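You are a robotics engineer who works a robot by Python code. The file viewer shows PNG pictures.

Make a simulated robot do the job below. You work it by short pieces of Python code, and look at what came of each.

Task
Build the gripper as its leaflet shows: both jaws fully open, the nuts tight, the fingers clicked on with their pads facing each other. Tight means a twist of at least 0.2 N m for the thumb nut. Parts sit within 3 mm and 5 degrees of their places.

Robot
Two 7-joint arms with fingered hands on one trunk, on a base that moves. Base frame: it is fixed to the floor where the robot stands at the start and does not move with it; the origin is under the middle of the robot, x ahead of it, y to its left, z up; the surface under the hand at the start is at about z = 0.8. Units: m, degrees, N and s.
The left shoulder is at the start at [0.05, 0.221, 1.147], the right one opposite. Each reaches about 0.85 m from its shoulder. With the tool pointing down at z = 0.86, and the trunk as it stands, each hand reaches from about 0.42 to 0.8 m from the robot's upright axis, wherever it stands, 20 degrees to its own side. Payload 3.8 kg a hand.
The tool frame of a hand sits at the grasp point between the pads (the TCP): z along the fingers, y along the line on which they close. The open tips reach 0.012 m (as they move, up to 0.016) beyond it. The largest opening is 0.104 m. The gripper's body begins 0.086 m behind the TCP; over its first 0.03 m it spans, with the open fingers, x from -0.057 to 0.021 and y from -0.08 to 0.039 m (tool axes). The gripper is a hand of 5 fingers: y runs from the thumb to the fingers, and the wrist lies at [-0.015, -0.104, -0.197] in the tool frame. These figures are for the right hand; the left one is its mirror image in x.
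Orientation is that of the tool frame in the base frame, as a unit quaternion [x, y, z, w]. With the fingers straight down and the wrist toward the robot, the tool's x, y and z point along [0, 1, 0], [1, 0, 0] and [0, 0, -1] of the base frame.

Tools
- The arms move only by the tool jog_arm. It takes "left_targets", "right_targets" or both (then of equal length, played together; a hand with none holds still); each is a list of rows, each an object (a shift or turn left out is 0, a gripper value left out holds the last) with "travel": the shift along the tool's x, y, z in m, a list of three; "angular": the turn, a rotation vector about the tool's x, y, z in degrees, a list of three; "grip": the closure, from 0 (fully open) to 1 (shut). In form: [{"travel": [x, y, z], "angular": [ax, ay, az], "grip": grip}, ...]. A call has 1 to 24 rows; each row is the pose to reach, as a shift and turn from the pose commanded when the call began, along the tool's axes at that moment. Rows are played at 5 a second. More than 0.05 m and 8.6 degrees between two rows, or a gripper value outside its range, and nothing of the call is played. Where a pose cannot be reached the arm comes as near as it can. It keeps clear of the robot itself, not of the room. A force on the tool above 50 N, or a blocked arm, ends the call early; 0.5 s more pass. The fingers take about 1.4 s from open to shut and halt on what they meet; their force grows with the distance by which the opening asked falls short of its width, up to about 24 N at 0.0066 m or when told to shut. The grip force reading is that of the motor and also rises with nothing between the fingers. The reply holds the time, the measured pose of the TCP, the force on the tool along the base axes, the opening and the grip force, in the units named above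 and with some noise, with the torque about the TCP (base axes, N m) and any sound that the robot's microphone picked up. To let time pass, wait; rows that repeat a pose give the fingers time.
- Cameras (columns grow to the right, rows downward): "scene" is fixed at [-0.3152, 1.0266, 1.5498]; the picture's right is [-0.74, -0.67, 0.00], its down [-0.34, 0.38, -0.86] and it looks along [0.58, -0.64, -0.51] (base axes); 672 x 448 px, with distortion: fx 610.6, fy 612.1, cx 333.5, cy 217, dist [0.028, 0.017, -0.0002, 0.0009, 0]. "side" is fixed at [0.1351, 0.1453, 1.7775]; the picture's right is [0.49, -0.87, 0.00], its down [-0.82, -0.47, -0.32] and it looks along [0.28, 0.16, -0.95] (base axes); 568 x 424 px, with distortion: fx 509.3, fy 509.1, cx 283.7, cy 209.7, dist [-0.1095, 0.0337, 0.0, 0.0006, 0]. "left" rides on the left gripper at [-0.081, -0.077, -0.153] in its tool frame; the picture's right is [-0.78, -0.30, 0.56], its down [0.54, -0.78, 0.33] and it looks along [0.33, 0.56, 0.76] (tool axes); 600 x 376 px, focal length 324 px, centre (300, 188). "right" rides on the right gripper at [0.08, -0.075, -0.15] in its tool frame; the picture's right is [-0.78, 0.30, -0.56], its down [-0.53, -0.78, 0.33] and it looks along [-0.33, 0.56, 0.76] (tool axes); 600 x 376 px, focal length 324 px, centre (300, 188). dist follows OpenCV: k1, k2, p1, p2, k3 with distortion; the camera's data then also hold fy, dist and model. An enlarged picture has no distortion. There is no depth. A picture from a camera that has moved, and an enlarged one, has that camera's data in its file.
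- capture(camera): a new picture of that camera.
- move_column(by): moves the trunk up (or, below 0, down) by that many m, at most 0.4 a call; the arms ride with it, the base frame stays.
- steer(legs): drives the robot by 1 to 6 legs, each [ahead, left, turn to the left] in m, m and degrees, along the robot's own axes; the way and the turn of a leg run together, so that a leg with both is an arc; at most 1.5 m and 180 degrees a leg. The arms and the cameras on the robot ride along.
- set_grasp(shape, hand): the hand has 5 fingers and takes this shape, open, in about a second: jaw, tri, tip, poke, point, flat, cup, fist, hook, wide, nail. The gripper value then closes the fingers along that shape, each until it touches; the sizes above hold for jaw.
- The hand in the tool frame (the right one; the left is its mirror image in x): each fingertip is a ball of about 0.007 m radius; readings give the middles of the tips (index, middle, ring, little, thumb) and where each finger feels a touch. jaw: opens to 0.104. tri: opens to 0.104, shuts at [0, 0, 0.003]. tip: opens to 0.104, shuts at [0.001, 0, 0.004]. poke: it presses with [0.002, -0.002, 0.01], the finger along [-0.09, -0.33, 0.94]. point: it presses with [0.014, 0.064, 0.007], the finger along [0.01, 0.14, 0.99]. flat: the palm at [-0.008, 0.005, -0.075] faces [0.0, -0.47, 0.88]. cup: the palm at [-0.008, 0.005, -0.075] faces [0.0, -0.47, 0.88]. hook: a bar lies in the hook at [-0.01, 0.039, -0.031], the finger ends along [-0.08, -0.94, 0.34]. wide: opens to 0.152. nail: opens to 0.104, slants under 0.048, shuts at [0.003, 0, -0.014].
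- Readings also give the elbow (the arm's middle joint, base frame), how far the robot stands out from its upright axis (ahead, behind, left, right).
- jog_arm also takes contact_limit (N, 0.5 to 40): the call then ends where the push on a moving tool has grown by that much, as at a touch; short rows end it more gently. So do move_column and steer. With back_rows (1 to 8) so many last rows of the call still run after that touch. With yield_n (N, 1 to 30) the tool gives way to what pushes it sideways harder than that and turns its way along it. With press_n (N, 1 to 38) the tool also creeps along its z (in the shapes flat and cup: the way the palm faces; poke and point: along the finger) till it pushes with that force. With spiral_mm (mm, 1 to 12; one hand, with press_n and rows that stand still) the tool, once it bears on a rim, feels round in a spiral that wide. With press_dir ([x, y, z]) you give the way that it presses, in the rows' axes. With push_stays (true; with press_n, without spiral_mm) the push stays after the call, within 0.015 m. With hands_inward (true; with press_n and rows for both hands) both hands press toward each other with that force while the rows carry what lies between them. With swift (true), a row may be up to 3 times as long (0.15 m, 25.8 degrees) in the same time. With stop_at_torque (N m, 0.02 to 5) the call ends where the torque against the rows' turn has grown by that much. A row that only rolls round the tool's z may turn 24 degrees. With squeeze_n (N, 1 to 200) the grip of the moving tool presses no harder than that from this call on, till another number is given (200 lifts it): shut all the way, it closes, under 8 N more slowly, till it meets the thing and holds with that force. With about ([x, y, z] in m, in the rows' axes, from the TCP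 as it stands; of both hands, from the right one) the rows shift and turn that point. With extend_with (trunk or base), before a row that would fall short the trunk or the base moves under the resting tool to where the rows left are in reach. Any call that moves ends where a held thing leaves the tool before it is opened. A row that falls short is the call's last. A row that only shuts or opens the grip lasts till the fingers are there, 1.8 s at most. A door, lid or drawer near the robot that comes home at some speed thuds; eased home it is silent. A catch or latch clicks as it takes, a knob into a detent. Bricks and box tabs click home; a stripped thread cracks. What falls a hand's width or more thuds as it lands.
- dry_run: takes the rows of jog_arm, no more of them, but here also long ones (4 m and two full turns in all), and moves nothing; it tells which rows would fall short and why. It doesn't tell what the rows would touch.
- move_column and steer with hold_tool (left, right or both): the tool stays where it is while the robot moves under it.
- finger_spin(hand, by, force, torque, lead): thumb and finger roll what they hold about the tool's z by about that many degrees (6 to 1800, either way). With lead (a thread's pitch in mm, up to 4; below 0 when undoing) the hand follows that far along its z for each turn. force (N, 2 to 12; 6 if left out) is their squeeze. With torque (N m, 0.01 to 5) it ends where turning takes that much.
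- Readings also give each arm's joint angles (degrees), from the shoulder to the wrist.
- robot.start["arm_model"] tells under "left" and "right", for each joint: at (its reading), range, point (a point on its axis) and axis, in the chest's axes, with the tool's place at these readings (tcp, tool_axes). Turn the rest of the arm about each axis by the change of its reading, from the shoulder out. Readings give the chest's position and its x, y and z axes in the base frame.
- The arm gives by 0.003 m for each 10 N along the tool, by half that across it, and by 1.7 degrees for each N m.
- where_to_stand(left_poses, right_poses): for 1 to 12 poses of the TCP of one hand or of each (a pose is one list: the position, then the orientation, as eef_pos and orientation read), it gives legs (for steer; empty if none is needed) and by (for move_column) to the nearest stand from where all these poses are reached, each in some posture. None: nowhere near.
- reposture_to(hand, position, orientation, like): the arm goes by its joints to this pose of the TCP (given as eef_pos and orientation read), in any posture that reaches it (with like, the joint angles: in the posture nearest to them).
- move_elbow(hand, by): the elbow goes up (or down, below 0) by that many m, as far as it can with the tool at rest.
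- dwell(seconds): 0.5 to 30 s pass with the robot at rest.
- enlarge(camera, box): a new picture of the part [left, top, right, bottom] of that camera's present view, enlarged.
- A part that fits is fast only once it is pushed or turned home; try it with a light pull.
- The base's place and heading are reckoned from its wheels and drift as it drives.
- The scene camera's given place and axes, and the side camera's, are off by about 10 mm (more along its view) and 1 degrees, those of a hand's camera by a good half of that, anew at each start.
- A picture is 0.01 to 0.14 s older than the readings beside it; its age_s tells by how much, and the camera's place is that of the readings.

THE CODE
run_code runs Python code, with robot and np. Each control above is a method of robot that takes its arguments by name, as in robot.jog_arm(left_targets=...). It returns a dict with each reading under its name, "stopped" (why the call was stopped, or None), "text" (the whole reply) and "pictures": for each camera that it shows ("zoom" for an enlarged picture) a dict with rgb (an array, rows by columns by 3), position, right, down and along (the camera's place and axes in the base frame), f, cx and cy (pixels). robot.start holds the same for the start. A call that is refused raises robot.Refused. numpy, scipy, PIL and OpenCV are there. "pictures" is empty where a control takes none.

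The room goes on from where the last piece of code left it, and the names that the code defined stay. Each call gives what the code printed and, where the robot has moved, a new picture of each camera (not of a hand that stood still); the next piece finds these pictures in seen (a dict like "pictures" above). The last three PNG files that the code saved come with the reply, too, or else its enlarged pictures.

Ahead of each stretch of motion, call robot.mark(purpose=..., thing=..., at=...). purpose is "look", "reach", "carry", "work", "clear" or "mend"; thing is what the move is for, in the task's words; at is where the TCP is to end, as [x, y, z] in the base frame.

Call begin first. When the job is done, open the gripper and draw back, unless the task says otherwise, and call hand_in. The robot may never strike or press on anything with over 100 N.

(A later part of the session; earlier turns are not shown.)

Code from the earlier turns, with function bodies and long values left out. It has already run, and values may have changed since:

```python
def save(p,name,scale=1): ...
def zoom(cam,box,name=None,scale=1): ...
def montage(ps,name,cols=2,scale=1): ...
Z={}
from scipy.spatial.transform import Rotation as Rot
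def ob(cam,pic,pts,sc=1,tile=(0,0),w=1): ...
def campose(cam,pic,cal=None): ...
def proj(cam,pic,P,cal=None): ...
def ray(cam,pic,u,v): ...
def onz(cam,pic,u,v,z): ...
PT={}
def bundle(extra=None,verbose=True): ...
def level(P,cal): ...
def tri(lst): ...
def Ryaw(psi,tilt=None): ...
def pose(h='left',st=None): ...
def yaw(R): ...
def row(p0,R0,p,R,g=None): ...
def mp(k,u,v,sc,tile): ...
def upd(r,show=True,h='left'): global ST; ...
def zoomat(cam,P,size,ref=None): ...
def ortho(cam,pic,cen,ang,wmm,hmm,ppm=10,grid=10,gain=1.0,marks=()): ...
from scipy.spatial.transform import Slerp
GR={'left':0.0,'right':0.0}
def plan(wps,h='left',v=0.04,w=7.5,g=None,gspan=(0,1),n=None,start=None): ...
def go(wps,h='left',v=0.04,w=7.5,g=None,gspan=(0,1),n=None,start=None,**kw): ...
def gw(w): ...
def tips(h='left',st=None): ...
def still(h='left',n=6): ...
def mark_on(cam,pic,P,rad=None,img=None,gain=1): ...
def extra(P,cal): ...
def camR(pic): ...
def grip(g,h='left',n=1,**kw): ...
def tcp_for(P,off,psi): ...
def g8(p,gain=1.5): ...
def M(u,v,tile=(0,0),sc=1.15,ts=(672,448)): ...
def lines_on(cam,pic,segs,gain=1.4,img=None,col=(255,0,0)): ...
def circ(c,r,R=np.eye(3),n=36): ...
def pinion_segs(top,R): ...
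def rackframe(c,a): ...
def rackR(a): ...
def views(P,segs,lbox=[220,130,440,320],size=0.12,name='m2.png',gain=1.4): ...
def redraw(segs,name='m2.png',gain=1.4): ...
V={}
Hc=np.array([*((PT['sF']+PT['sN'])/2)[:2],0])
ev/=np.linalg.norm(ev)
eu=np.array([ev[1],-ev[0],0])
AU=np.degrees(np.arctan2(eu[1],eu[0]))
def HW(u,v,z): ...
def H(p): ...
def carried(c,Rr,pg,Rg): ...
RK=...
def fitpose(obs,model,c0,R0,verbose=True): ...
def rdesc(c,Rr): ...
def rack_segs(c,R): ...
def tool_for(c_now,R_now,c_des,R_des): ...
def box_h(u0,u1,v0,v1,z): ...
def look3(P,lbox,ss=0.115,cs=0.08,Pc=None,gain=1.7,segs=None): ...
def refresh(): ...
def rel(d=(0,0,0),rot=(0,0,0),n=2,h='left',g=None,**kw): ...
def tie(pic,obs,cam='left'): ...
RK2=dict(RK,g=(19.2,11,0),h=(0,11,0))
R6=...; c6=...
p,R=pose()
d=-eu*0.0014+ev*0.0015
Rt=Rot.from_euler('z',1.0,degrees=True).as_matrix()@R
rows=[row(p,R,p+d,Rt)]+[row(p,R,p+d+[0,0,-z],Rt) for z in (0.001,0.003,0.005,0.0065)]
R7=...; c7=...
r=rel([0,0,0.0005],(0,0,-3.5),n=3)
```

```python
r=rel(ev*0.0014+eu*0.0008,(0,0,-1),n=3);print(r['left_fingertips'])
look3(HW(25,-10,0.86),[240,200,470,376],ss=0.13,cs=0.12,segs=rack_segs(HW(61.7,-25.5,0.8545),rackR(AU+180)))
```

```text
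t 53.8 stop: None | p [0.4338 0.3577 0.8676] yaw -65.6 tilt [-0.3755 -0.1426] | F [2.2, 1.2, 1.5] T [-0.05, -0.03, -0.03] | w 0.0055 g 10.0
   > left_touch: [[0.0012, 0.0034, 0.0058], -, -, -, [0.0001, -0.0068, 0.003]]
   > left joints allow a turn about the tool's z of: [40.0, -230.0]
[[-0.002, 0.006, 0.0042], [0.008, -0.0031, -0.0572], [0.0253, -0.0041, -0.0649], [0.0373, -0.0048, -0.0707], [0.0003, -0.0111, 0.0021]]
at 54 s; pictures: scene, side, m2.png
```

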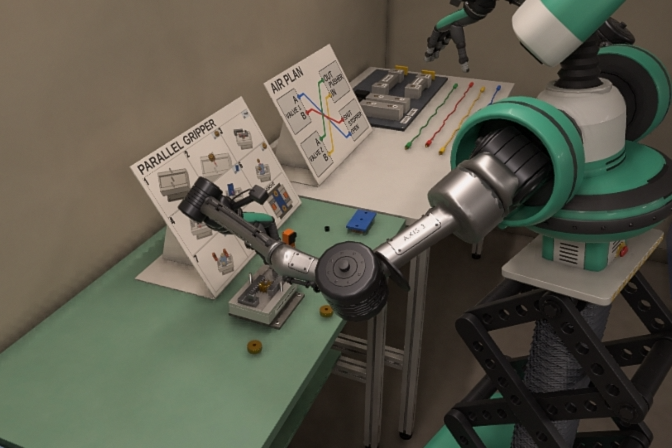

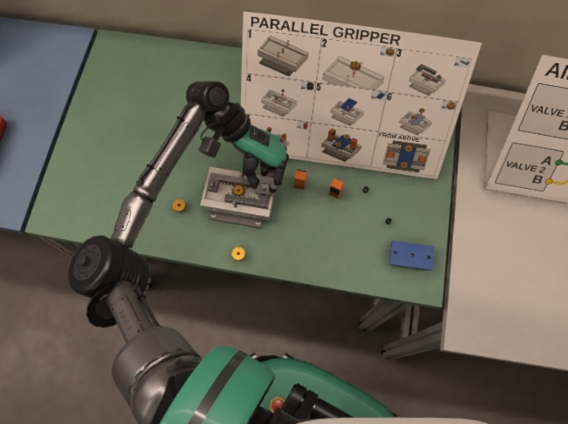

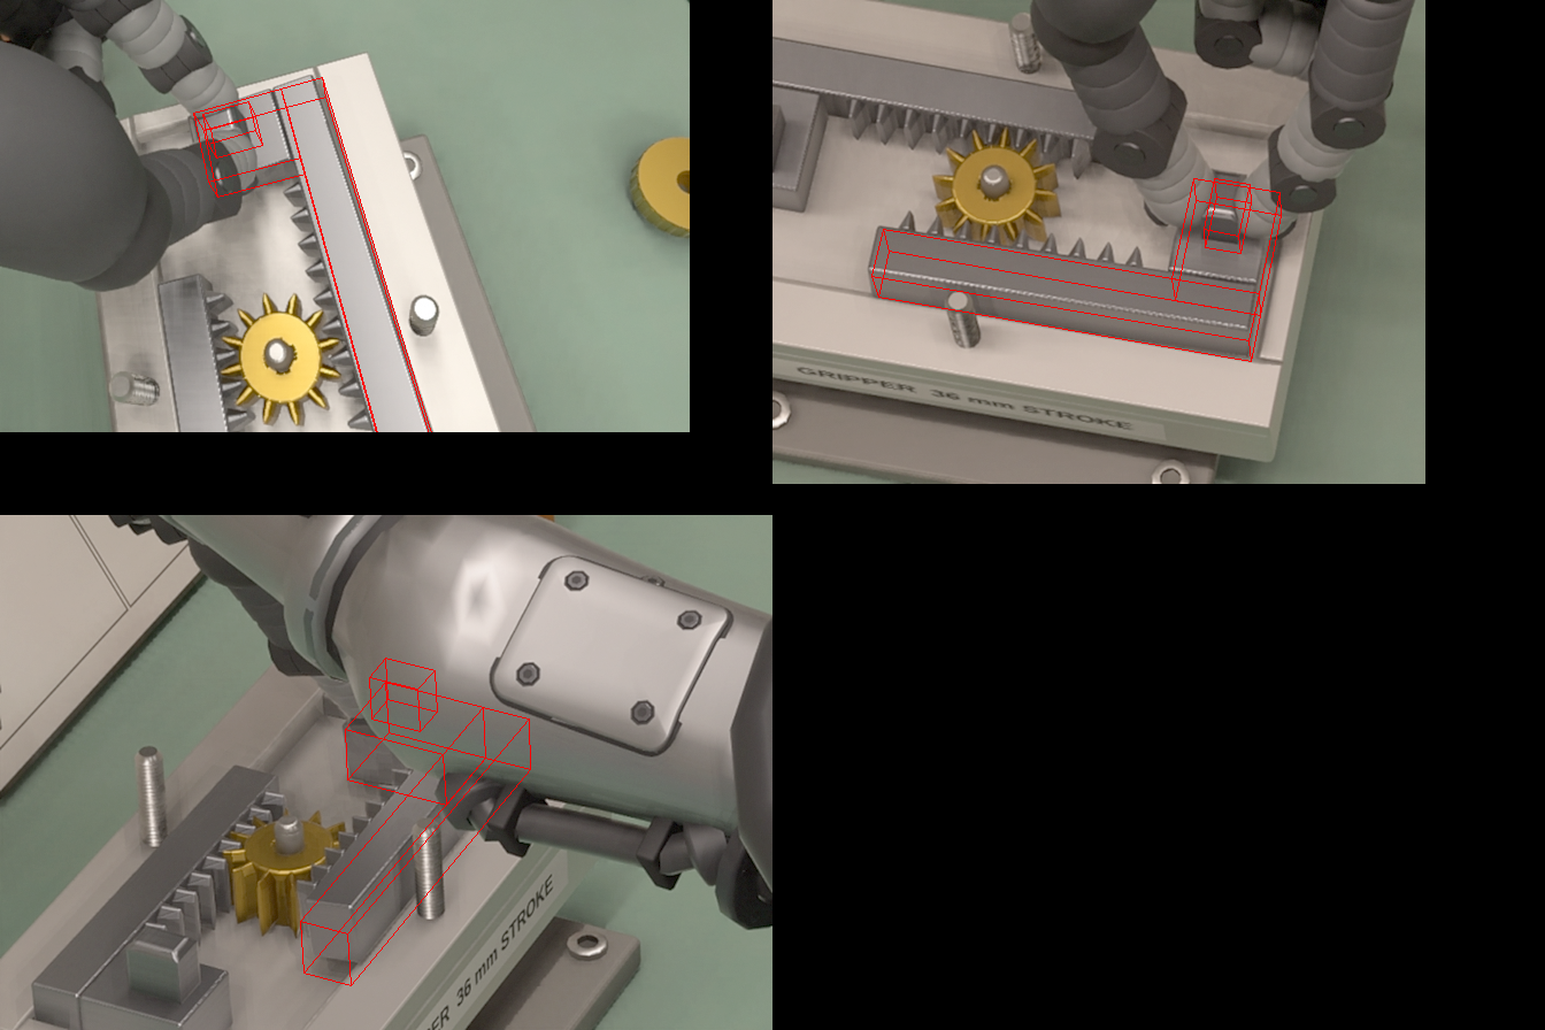

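```python
p,R=pose()
Rr_=lambda a:Rot.from_rotvec(eu*np.radians(a)).as_matrix()@R
rows=[row(p,R,p+[0,0,0.0025],R),row(p,R,p+[0,0,0.003]+eu*0.0005,Rr_(2.5)),row(p,R,p+[0,0,0.003]+eu*0.0005,Rr_(5))]
r=upd(robot.jog_arm(left_targets=rows));print(r['left_fingertips'])
look3(HW(25,-10,0.86),[240,200,470,376],ss=0.13,cs=0.12,segs=rack_segs(HW(61.7,-25.5,0.8545),rackR(AU+180)))
```

```text
t 54.9 stop: None | p [0.4356 0.3558 0.8693] yaw -65.7 tilt [-0.3047 -0.1205] | F [0.7, 1.5, -1.6] T [-0.01, -0.02, -0.02] | w 0.004 g 10.5
   > left_touch: [[-0.0002, 0.0032, 0.005], -, -, -, [-0.0009, -0.0072, 0.0032]]
   > left joints allow a turn about the tool's z of: [110.0, -230.0]
[[-0.0022, 0.0072, 0.0041], [0.008, -0.0031, -0.0572], [0.0253, -0.0041, -0.0649], [0.0373, -0.0048, -0.0707], [-0.0011, -0.012, 0.003]]
at 55 s; pictures: scene, left, side, m2.png
```

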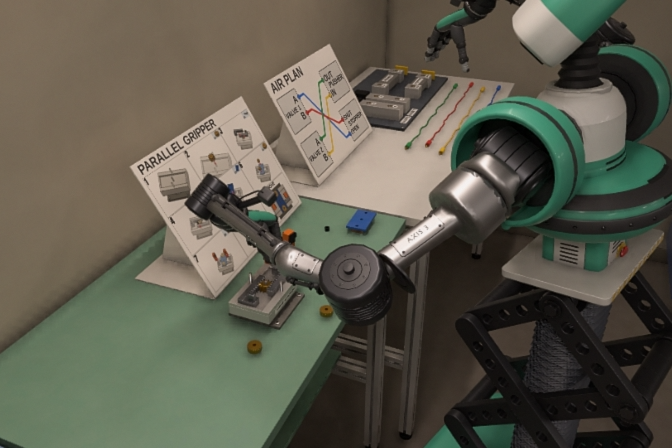

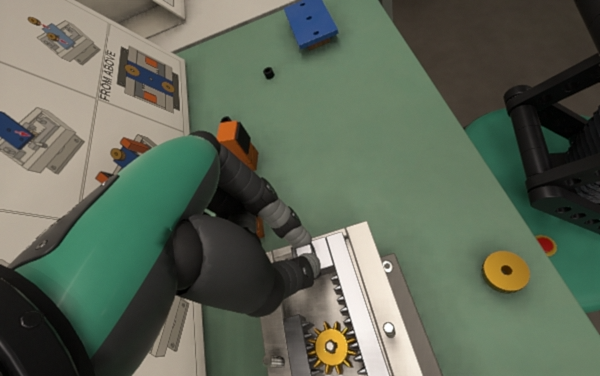

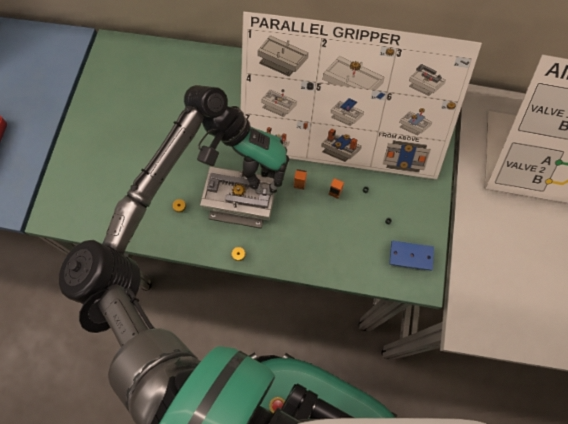

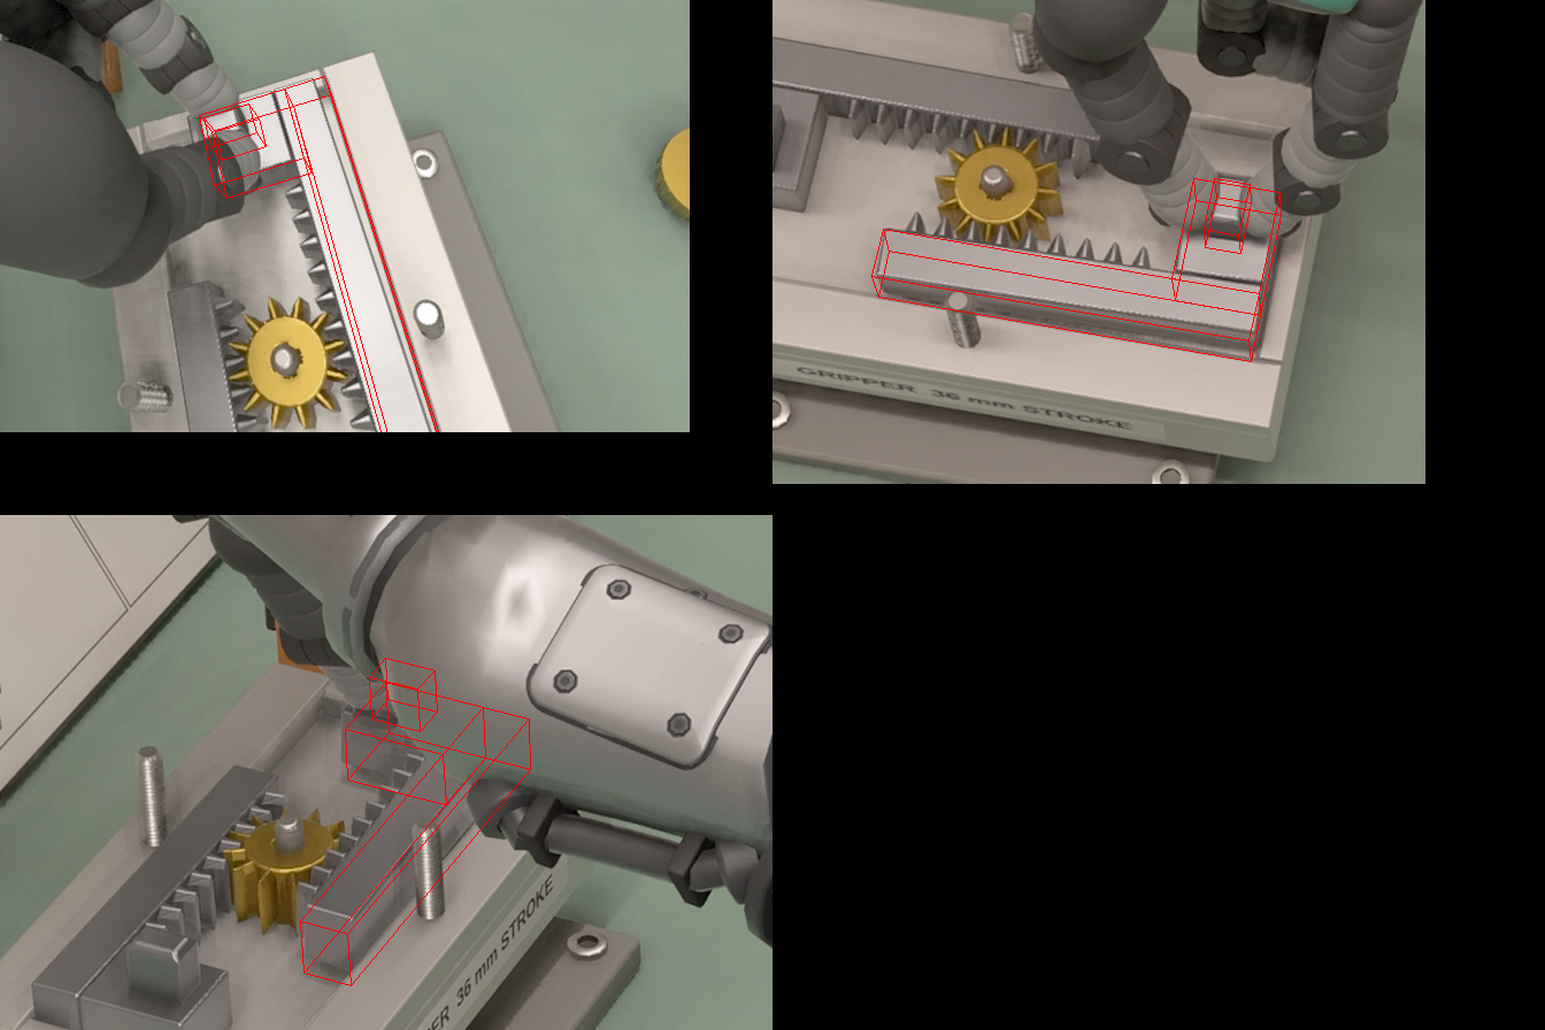

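```python
r=rel([0,0,-0.0048]-ev*0.0004,n=4,contact_limit=4);print(r['left_fingertips'])
look3(HW(25,-10,0.86),[240,200,470,376],ss=0.13,cs=0.12,segs=rack_segs(HW(61.7,-25.5,0.8545),rackR(AU+180)))
```

```text
t 56.0 stop: None | p [0.4347 0.3551 0.8661] yaw -65.7 tilt [-0.3043 -0.1225] | F [0.4, 1.7, 0.4] T [-0.03, 0.02, 0.02] | w 0.0031 g 9.7
   > left_touch: [[0.0002, 0.0029, 0.0047], -, -, -, [-0.0017, -0.0063, 0.0026]]
   > left joints allow a turn about the tool's z of: [110.0, -230.0]
[[-0.0022, 0.007, 0.0044], [0.008, -0.0031, -0.0572], [0.0253, -0.0041, -0.0649], [0.0373, -0.0048, -0.0707], [-0.0008, -0.0104, 0.0031]]
at 56 s; pictures: scene, left, side, m2.png
```

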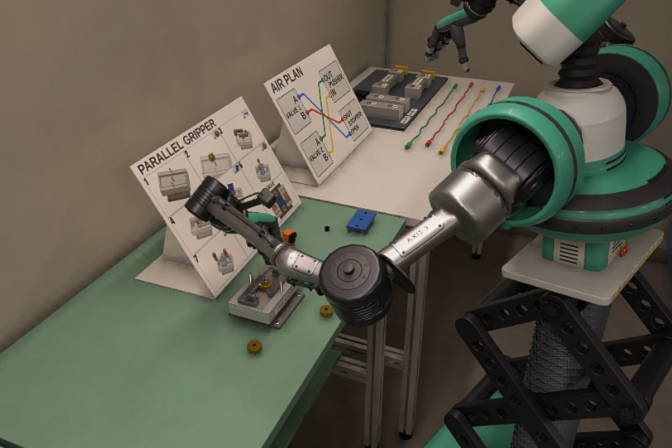

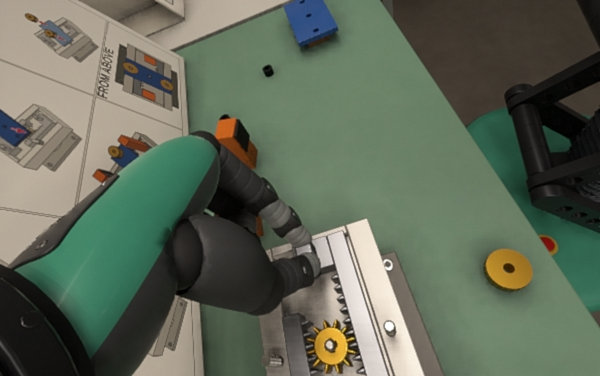

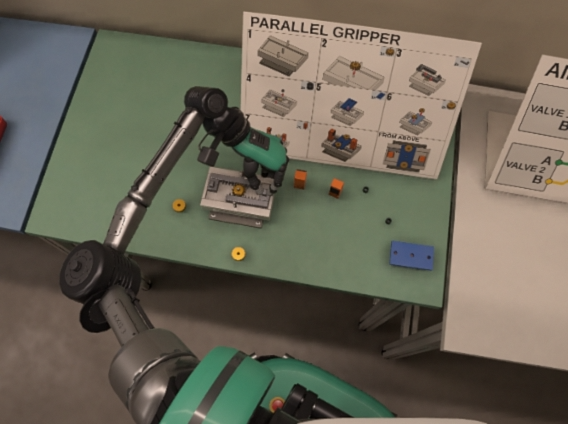

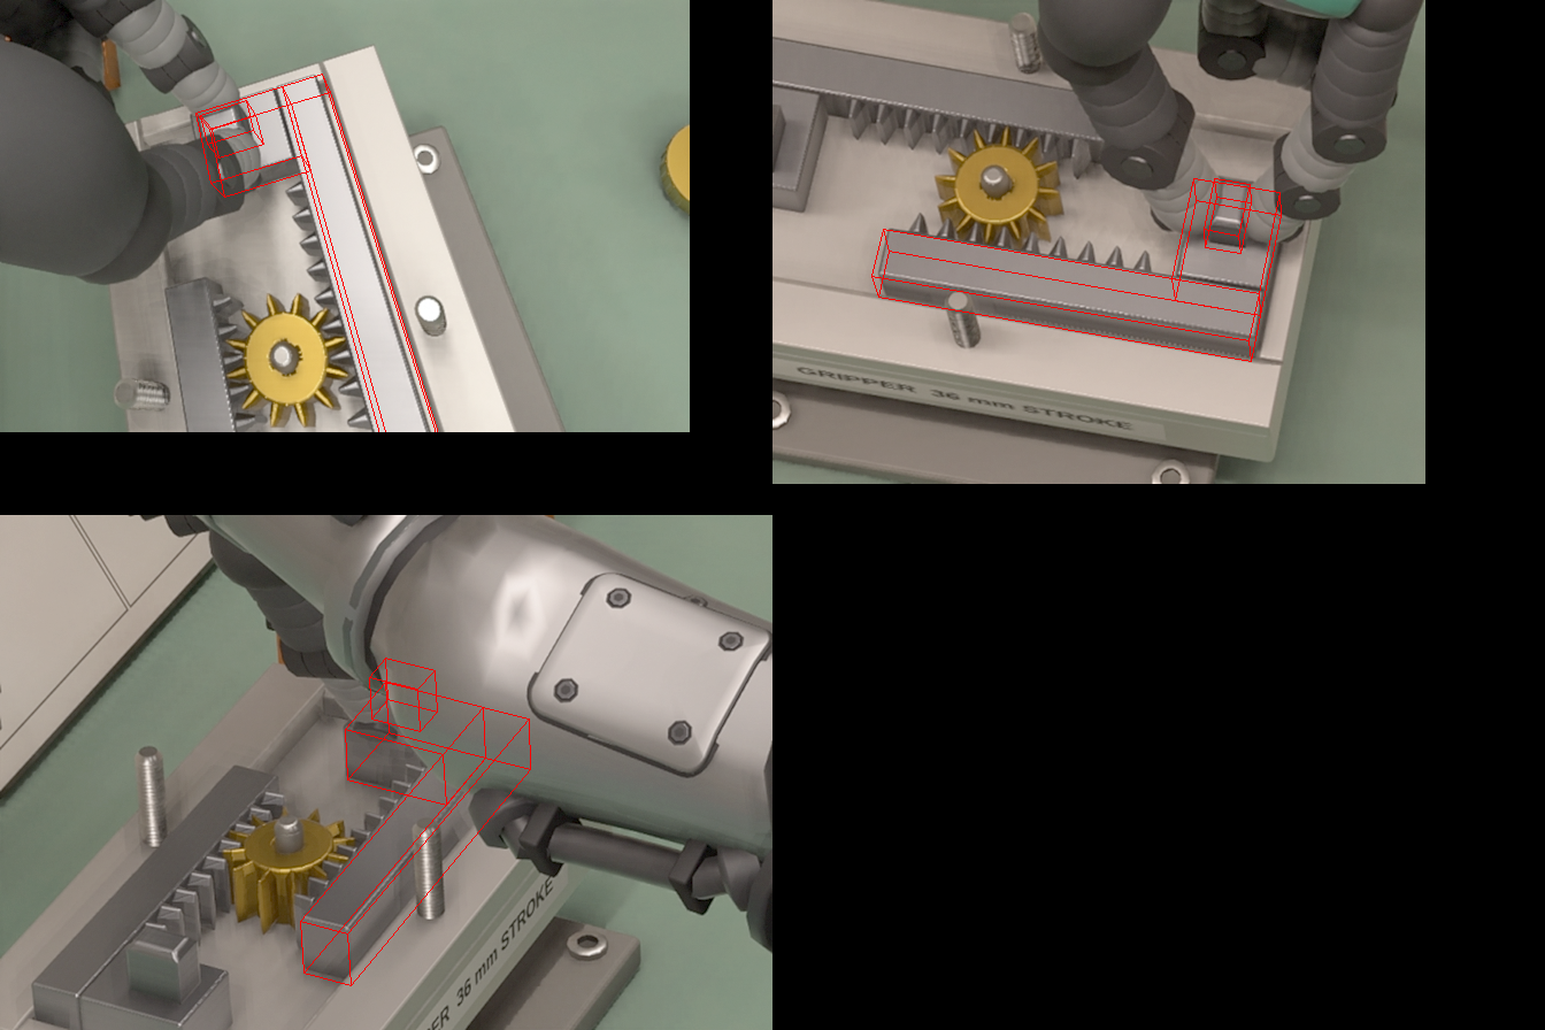

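```python
robot.mark(purpose='clear',thing='second rack',at=list(pose()[0]+[0,0,0.04]))
r=grip(gw(0.024))
sp2=PT['sp2'].copy();print(sp2,PT['sp1'])
robot.mark(purpose='reach',thing='first spacer',at=[sp2[0],sp2[1],0.80])
p,R=pose();sl=Slerp([0,1],Rot.from_matrix([R,Ryaw(-50)]))
r=go([(p+[0.004,0.001,0.022],R),(p+[0.012,-0.04,0.045],sl(0.4).as_matrix()),((0.49,0.18,0.905),sl(0.95).as_matrix()),((sp2[0],sp2[1],0.865),-50)],v=0.04)
r=upd(robot.set_grasp(shape='nail',hand='left'));GR['left']=0;print(r['left_fingertips'],r['left_joint angles'])
o=ortho('side',zoomat('side',PT['sC'],0.17),[*Hc[:2],0.8545],AU,150,100,8,10,1.3);save(o,'m3.png')
save(lines_on('scene',zoomat('scene',PT['sC'],0.16),rack_segs(HW(61.7,-25.5,0.8545),rackR(AU+180))+rack_segs(HW(-61.7,25.5,0.8545),rackR(AU))),'m2.png',1.5)
```

```text
t 57.6 stop: None | p [0.4343 0.3549 0.8661] yaw -65.7 tilt [-0.3064 -0.123 ] | F [0.8, 0.2, 0.2] T [-0.03, 0.04, 0.02] | w 0.023 g 0.1
   > left joints allow a turn about the tool's z of: [110.0, -230.0]
[0.5171 0.1201 0.8105] [0.5558 0.1903 0.8108]
t 59.8 stop: None | p [0.5197 0.1182 0.8665] yaw -50.1 tilt [ 0.0108 -0.0004] | F [-0.7, 0.6, 0.6] T [0.0, 0.02, 0.01] | w 0.0232 g 0.0
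   > left joints allow a turn about the tool's z of: [160.0, -90.0]
t 60.7 stop: None | p [0.5195 0.1186 0.8662] yaw -50.1 tilt [ 0.0108 -0.0004] | F [0.2, 0.0, -0.2] T [-0.03, -0.01, 0.03] | w 0.0975 g 0.1
[[0.0004, 0.0591, 0.0022], [0.0083, -0.0039, -0.0469], [0.0244, -0.0074, -0.0561], [0.0371, -0.0089, -0.0623], [-0.0002, -0.0596, 0.0004]] [43.7, 39.9, -36.0, 106.1, 60.0, -72.4, -9.8]
at 61 s; pictures: scene, left, side, m3.png, m2.png
```

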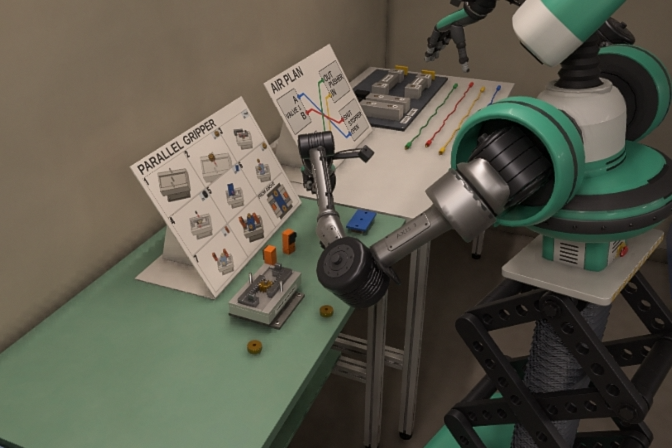

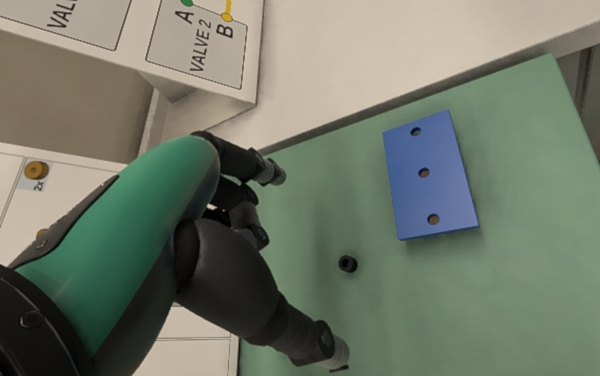

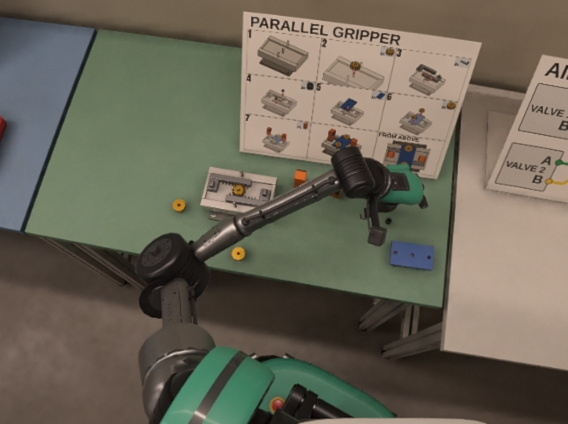

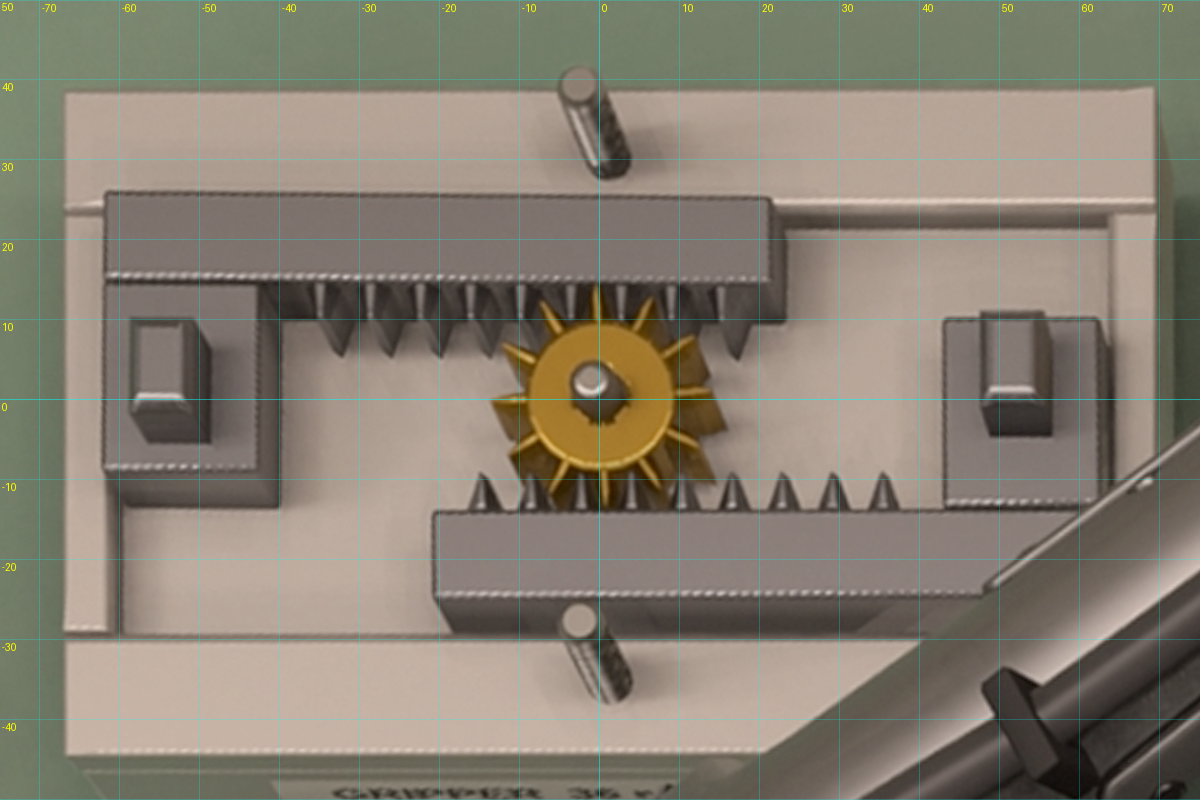

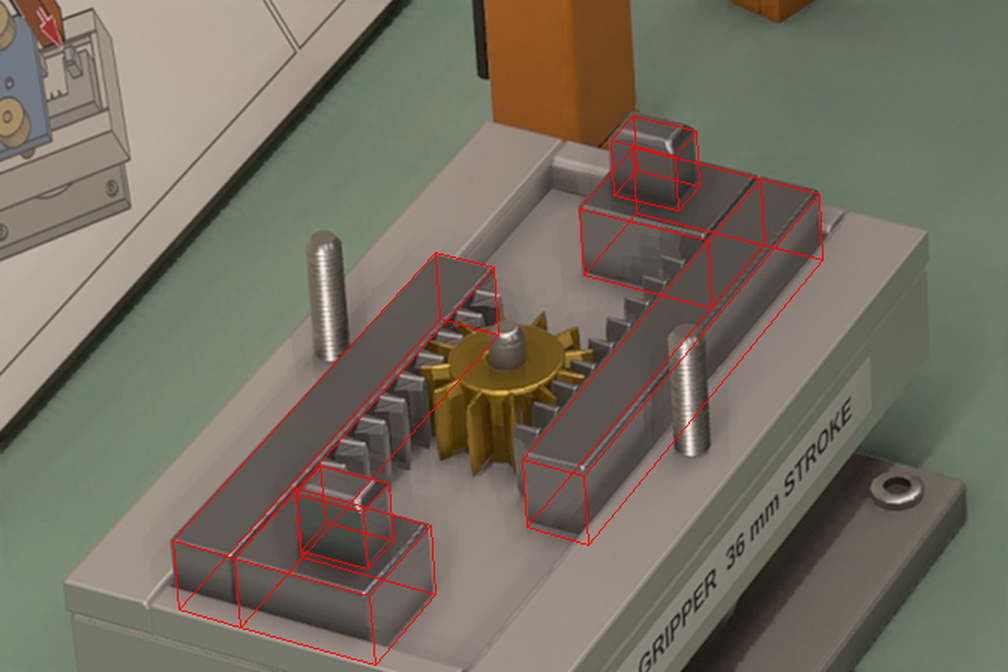

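```python
Z['lcov']=zoom('left',[365,100,505,250])
r=go([((sp2[0],sp2[1],0.817),-50)],v=0.012,n=8,g=gw(0.023),gspan=(0,0.75));print(r['left_fingertips'])
def cyl(top,r,h,R=np.eye(3)): return [circ(top,r,R),circ(top-R[:,2]*h,r,R)]
views(sp2,cyl(sp2,0.006,0.009),lbox=[250,190,380,300],size=0.08,gain=1.8)
```

```text
t 63.0 stop: None | p [0.5165 0.1213 0.8134] yaw -50.1 tilt [-0.007   0.0017] | F [-0.2, 0.4, 1.2] T [0.01, -0.01, 0.01] | w 0.0252 g 4.2
   > left joints allow a turn about the tool's z of: [160.0, -130.0]
[[-0.0029, 0.0173, -0.0152], [0.0086, -0.0041, -0.0478], [0.0244, -0.0074, -0.0561], [0.0363, -0.0074, -0.062], [-0.0024, -0.0199, -0.0156]]
at 63 s; pictures: scene, left, side, m2.png
```

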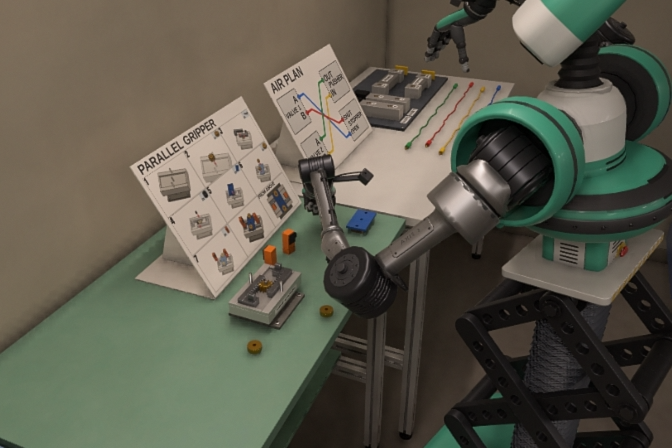

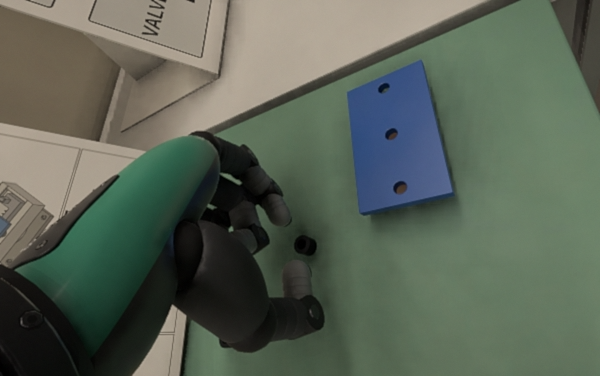

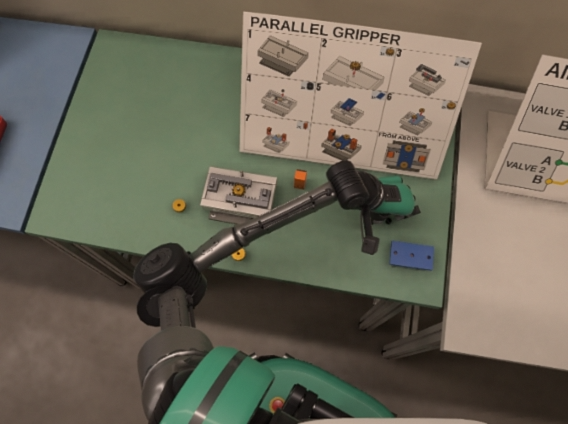

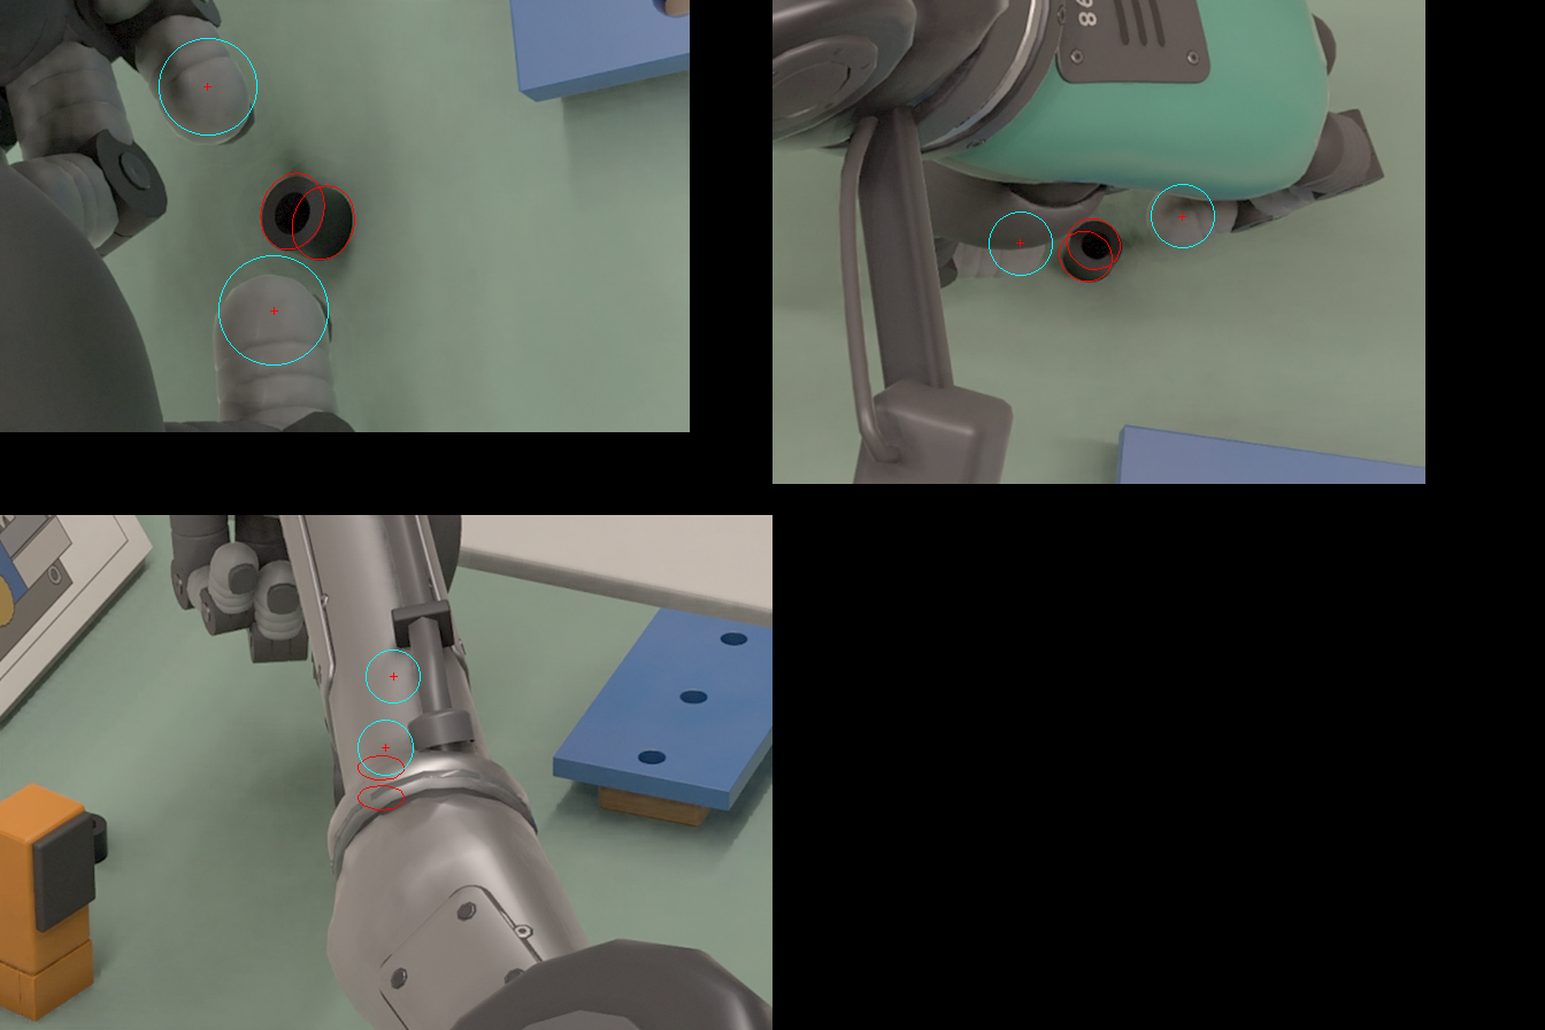

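```python
p,R=pose()
tg=tcp_for([sp2[0],sp2[1],0.7975],[-0.0023,-0.002,0],-50);print(tg-p)
r=go([(tg+[0,0,0.007],-50),(tg,-50)],v=0.006,contact_limit=3)
r=upd(robot.jog_arm(left_targets=[dict()]*4,press_n=3));print(r['left_fingertips'])
views(sp2,cyl(sp2,0.006,0.009),lbox=[240,190,350,290],size=0.08,gain=1.8)
```

```text
[ 0.0036 -0.0012 -0.0159]
t 64.5 stop: None | p [0.5199 0.1205 0.7992] yaw -49.7 tilt [0.001  0.0089] | F [0.0, 0.3, -0.8] T [-0.02, 0.01, 0.0] | w 0.023 g 0.1
   > left joints allow a turn about the tool's z of: [160.0, -130.0]
t 65.6 stop: None | p [0.5175 0.1205 0.7946] yaw -49.7 tilt [-0.0009  0.0082] | F [-0.5, 0.5, -0.8] T [-0.03, 0.0, 0.02] | w 0.023 g 0.0
   > left joints allow a turn about the tool's z of: [160.0, -130.0]
[[-0.0033, 0.0194, -0.0129], [0.009, -0.0041, -0.0479], [0.0253, -0.0067, -0.0548], [0.0363, -0.0074, -0.062], [-0.0024, -0.0187, -0.0155]]
at 66 s; pictures: scene, left, side, m2.png
```

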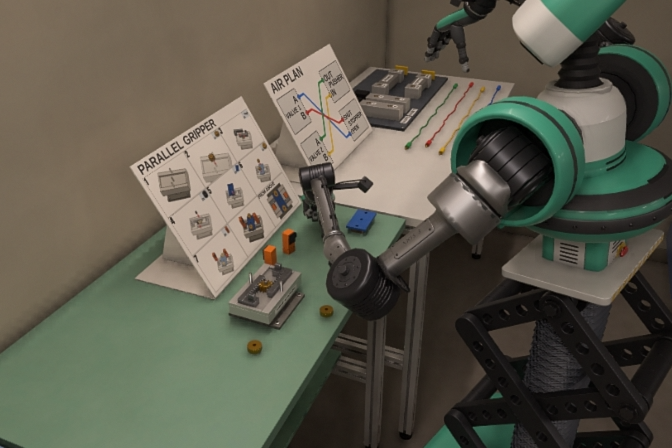

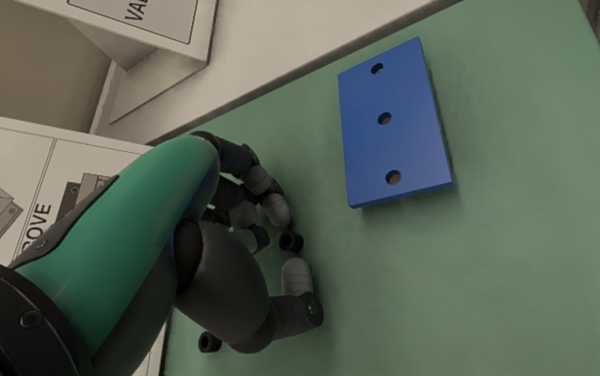

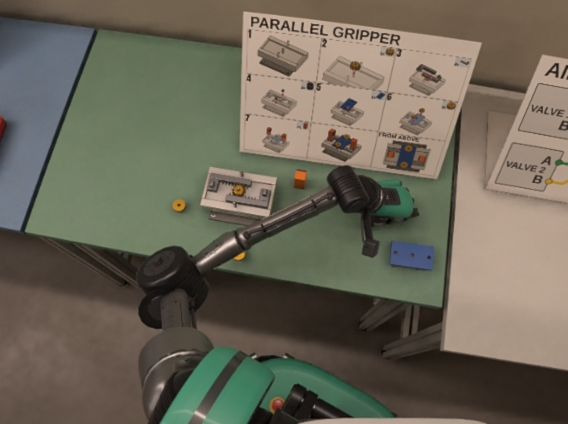

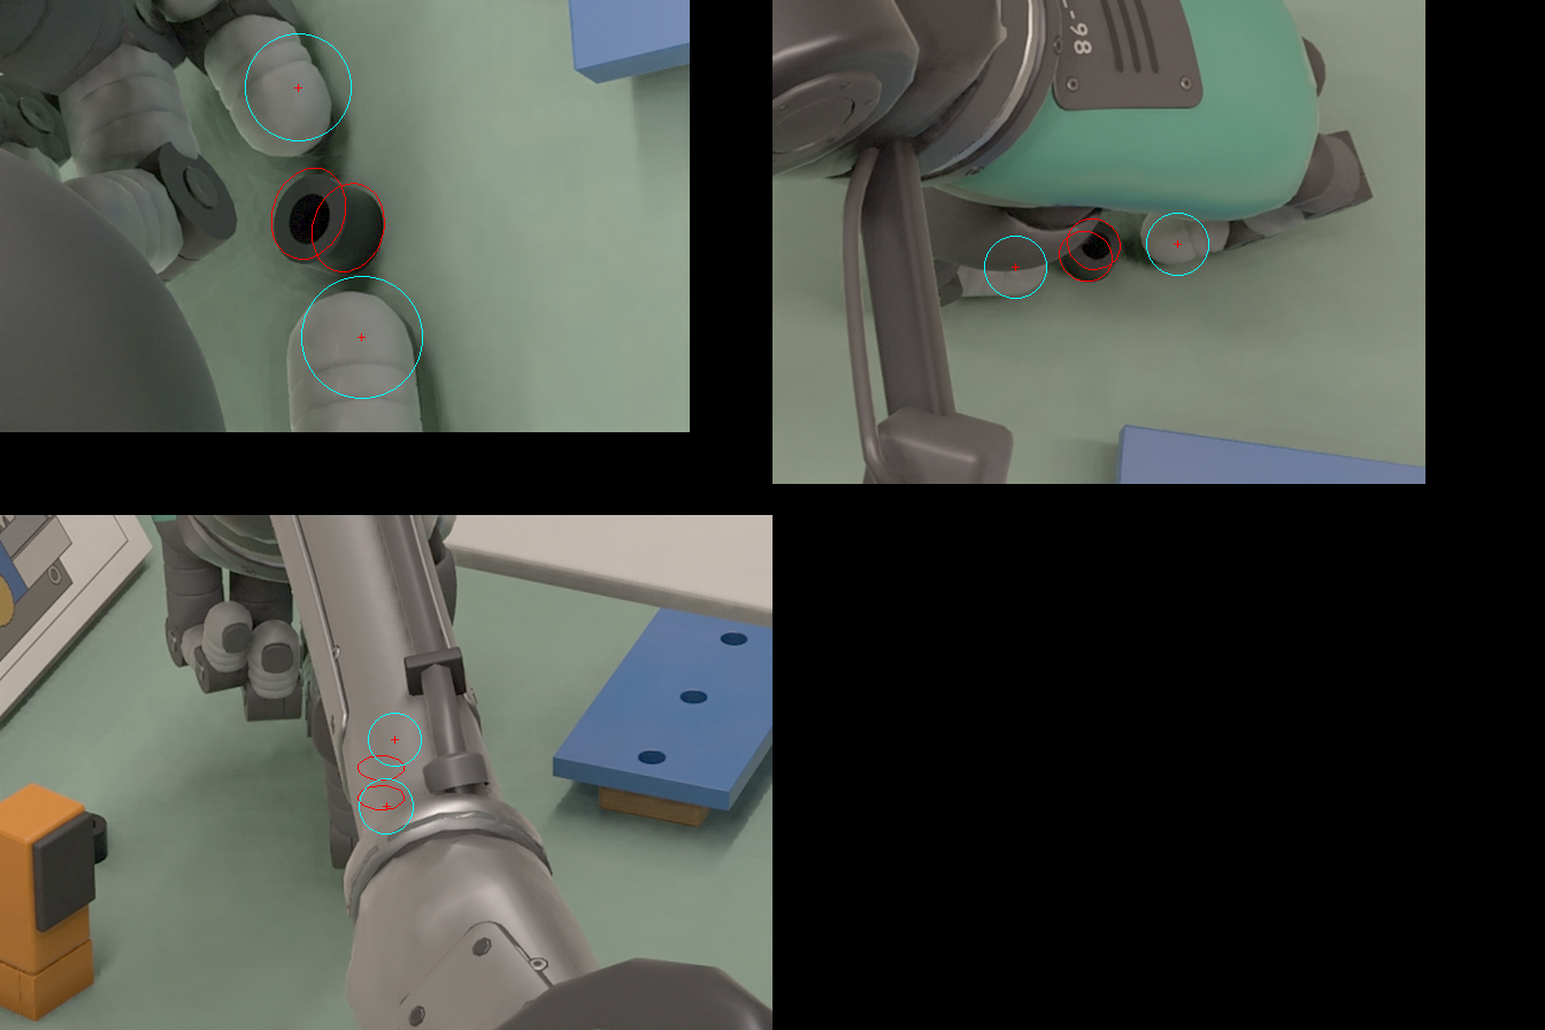

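```python
r=upd(robot.jog_arm(left_targets=[dict()]*4,press_n=3));print(r['left_fingertips'])
if r['left_wrist_force'][2]>1.5:
    r=grip(1.0,squeeze_n=5,press_n=3);print(r['left_fingertips'])
views(sp2,cyl(sp2,0.006,0.009),lbox=[240,190,350,290],size=0.08,gain=1.8)
```

```text
t 66.7 stop: None | p [0.5183 0.1201 0.7925] yaw -49.8 tilt [0.0049 0.0039] | F [-0.8, 0.0, 3.4] T [-0.03, -0.04, -0.01] | w 0.0236 g 0.0
   > left_touch: [[-0.0066, 0.0143, -0.0072], -, -, -, -]
   > left joints allow a turn about the tool's z of: [160.0, -130.0]
[[-0.0016, 0.0181, -0.0151], [0.009, -0.0041, -0.0479], [0.0253, -0.0067, -0.0548], [0.0363, -0.0074, -0.062], [-0.0024, -0.0187, -0.0155]]
t 67.6 stop: None | p [0.5192 0.1199 0.7944] yaw -49.7 tilt [0.0056 0.0021] | F [0.1, -0.5, 2.7] T [-0.06, 0.01, 0.04] | w 0.0097 g 4.6
   > left_touch: [[-0.0057, 0.0101, -0.0086], -, -, -, [-0.0018, -0.0067, -0.0143]]
   > left joints allow a turn about the tool's z of: [160.0, -130.0]
[[-0.0031, 0.0103, -0.0125], [0.009, -0.0041, -0.0479], [0.0253, -0.0067, -0.0548], [0.0363, -0.0074, -0.062], [-0.0017, -0.0139, -0.0139]]
at 68 s; pictures: scene, left, side, m2.png
```

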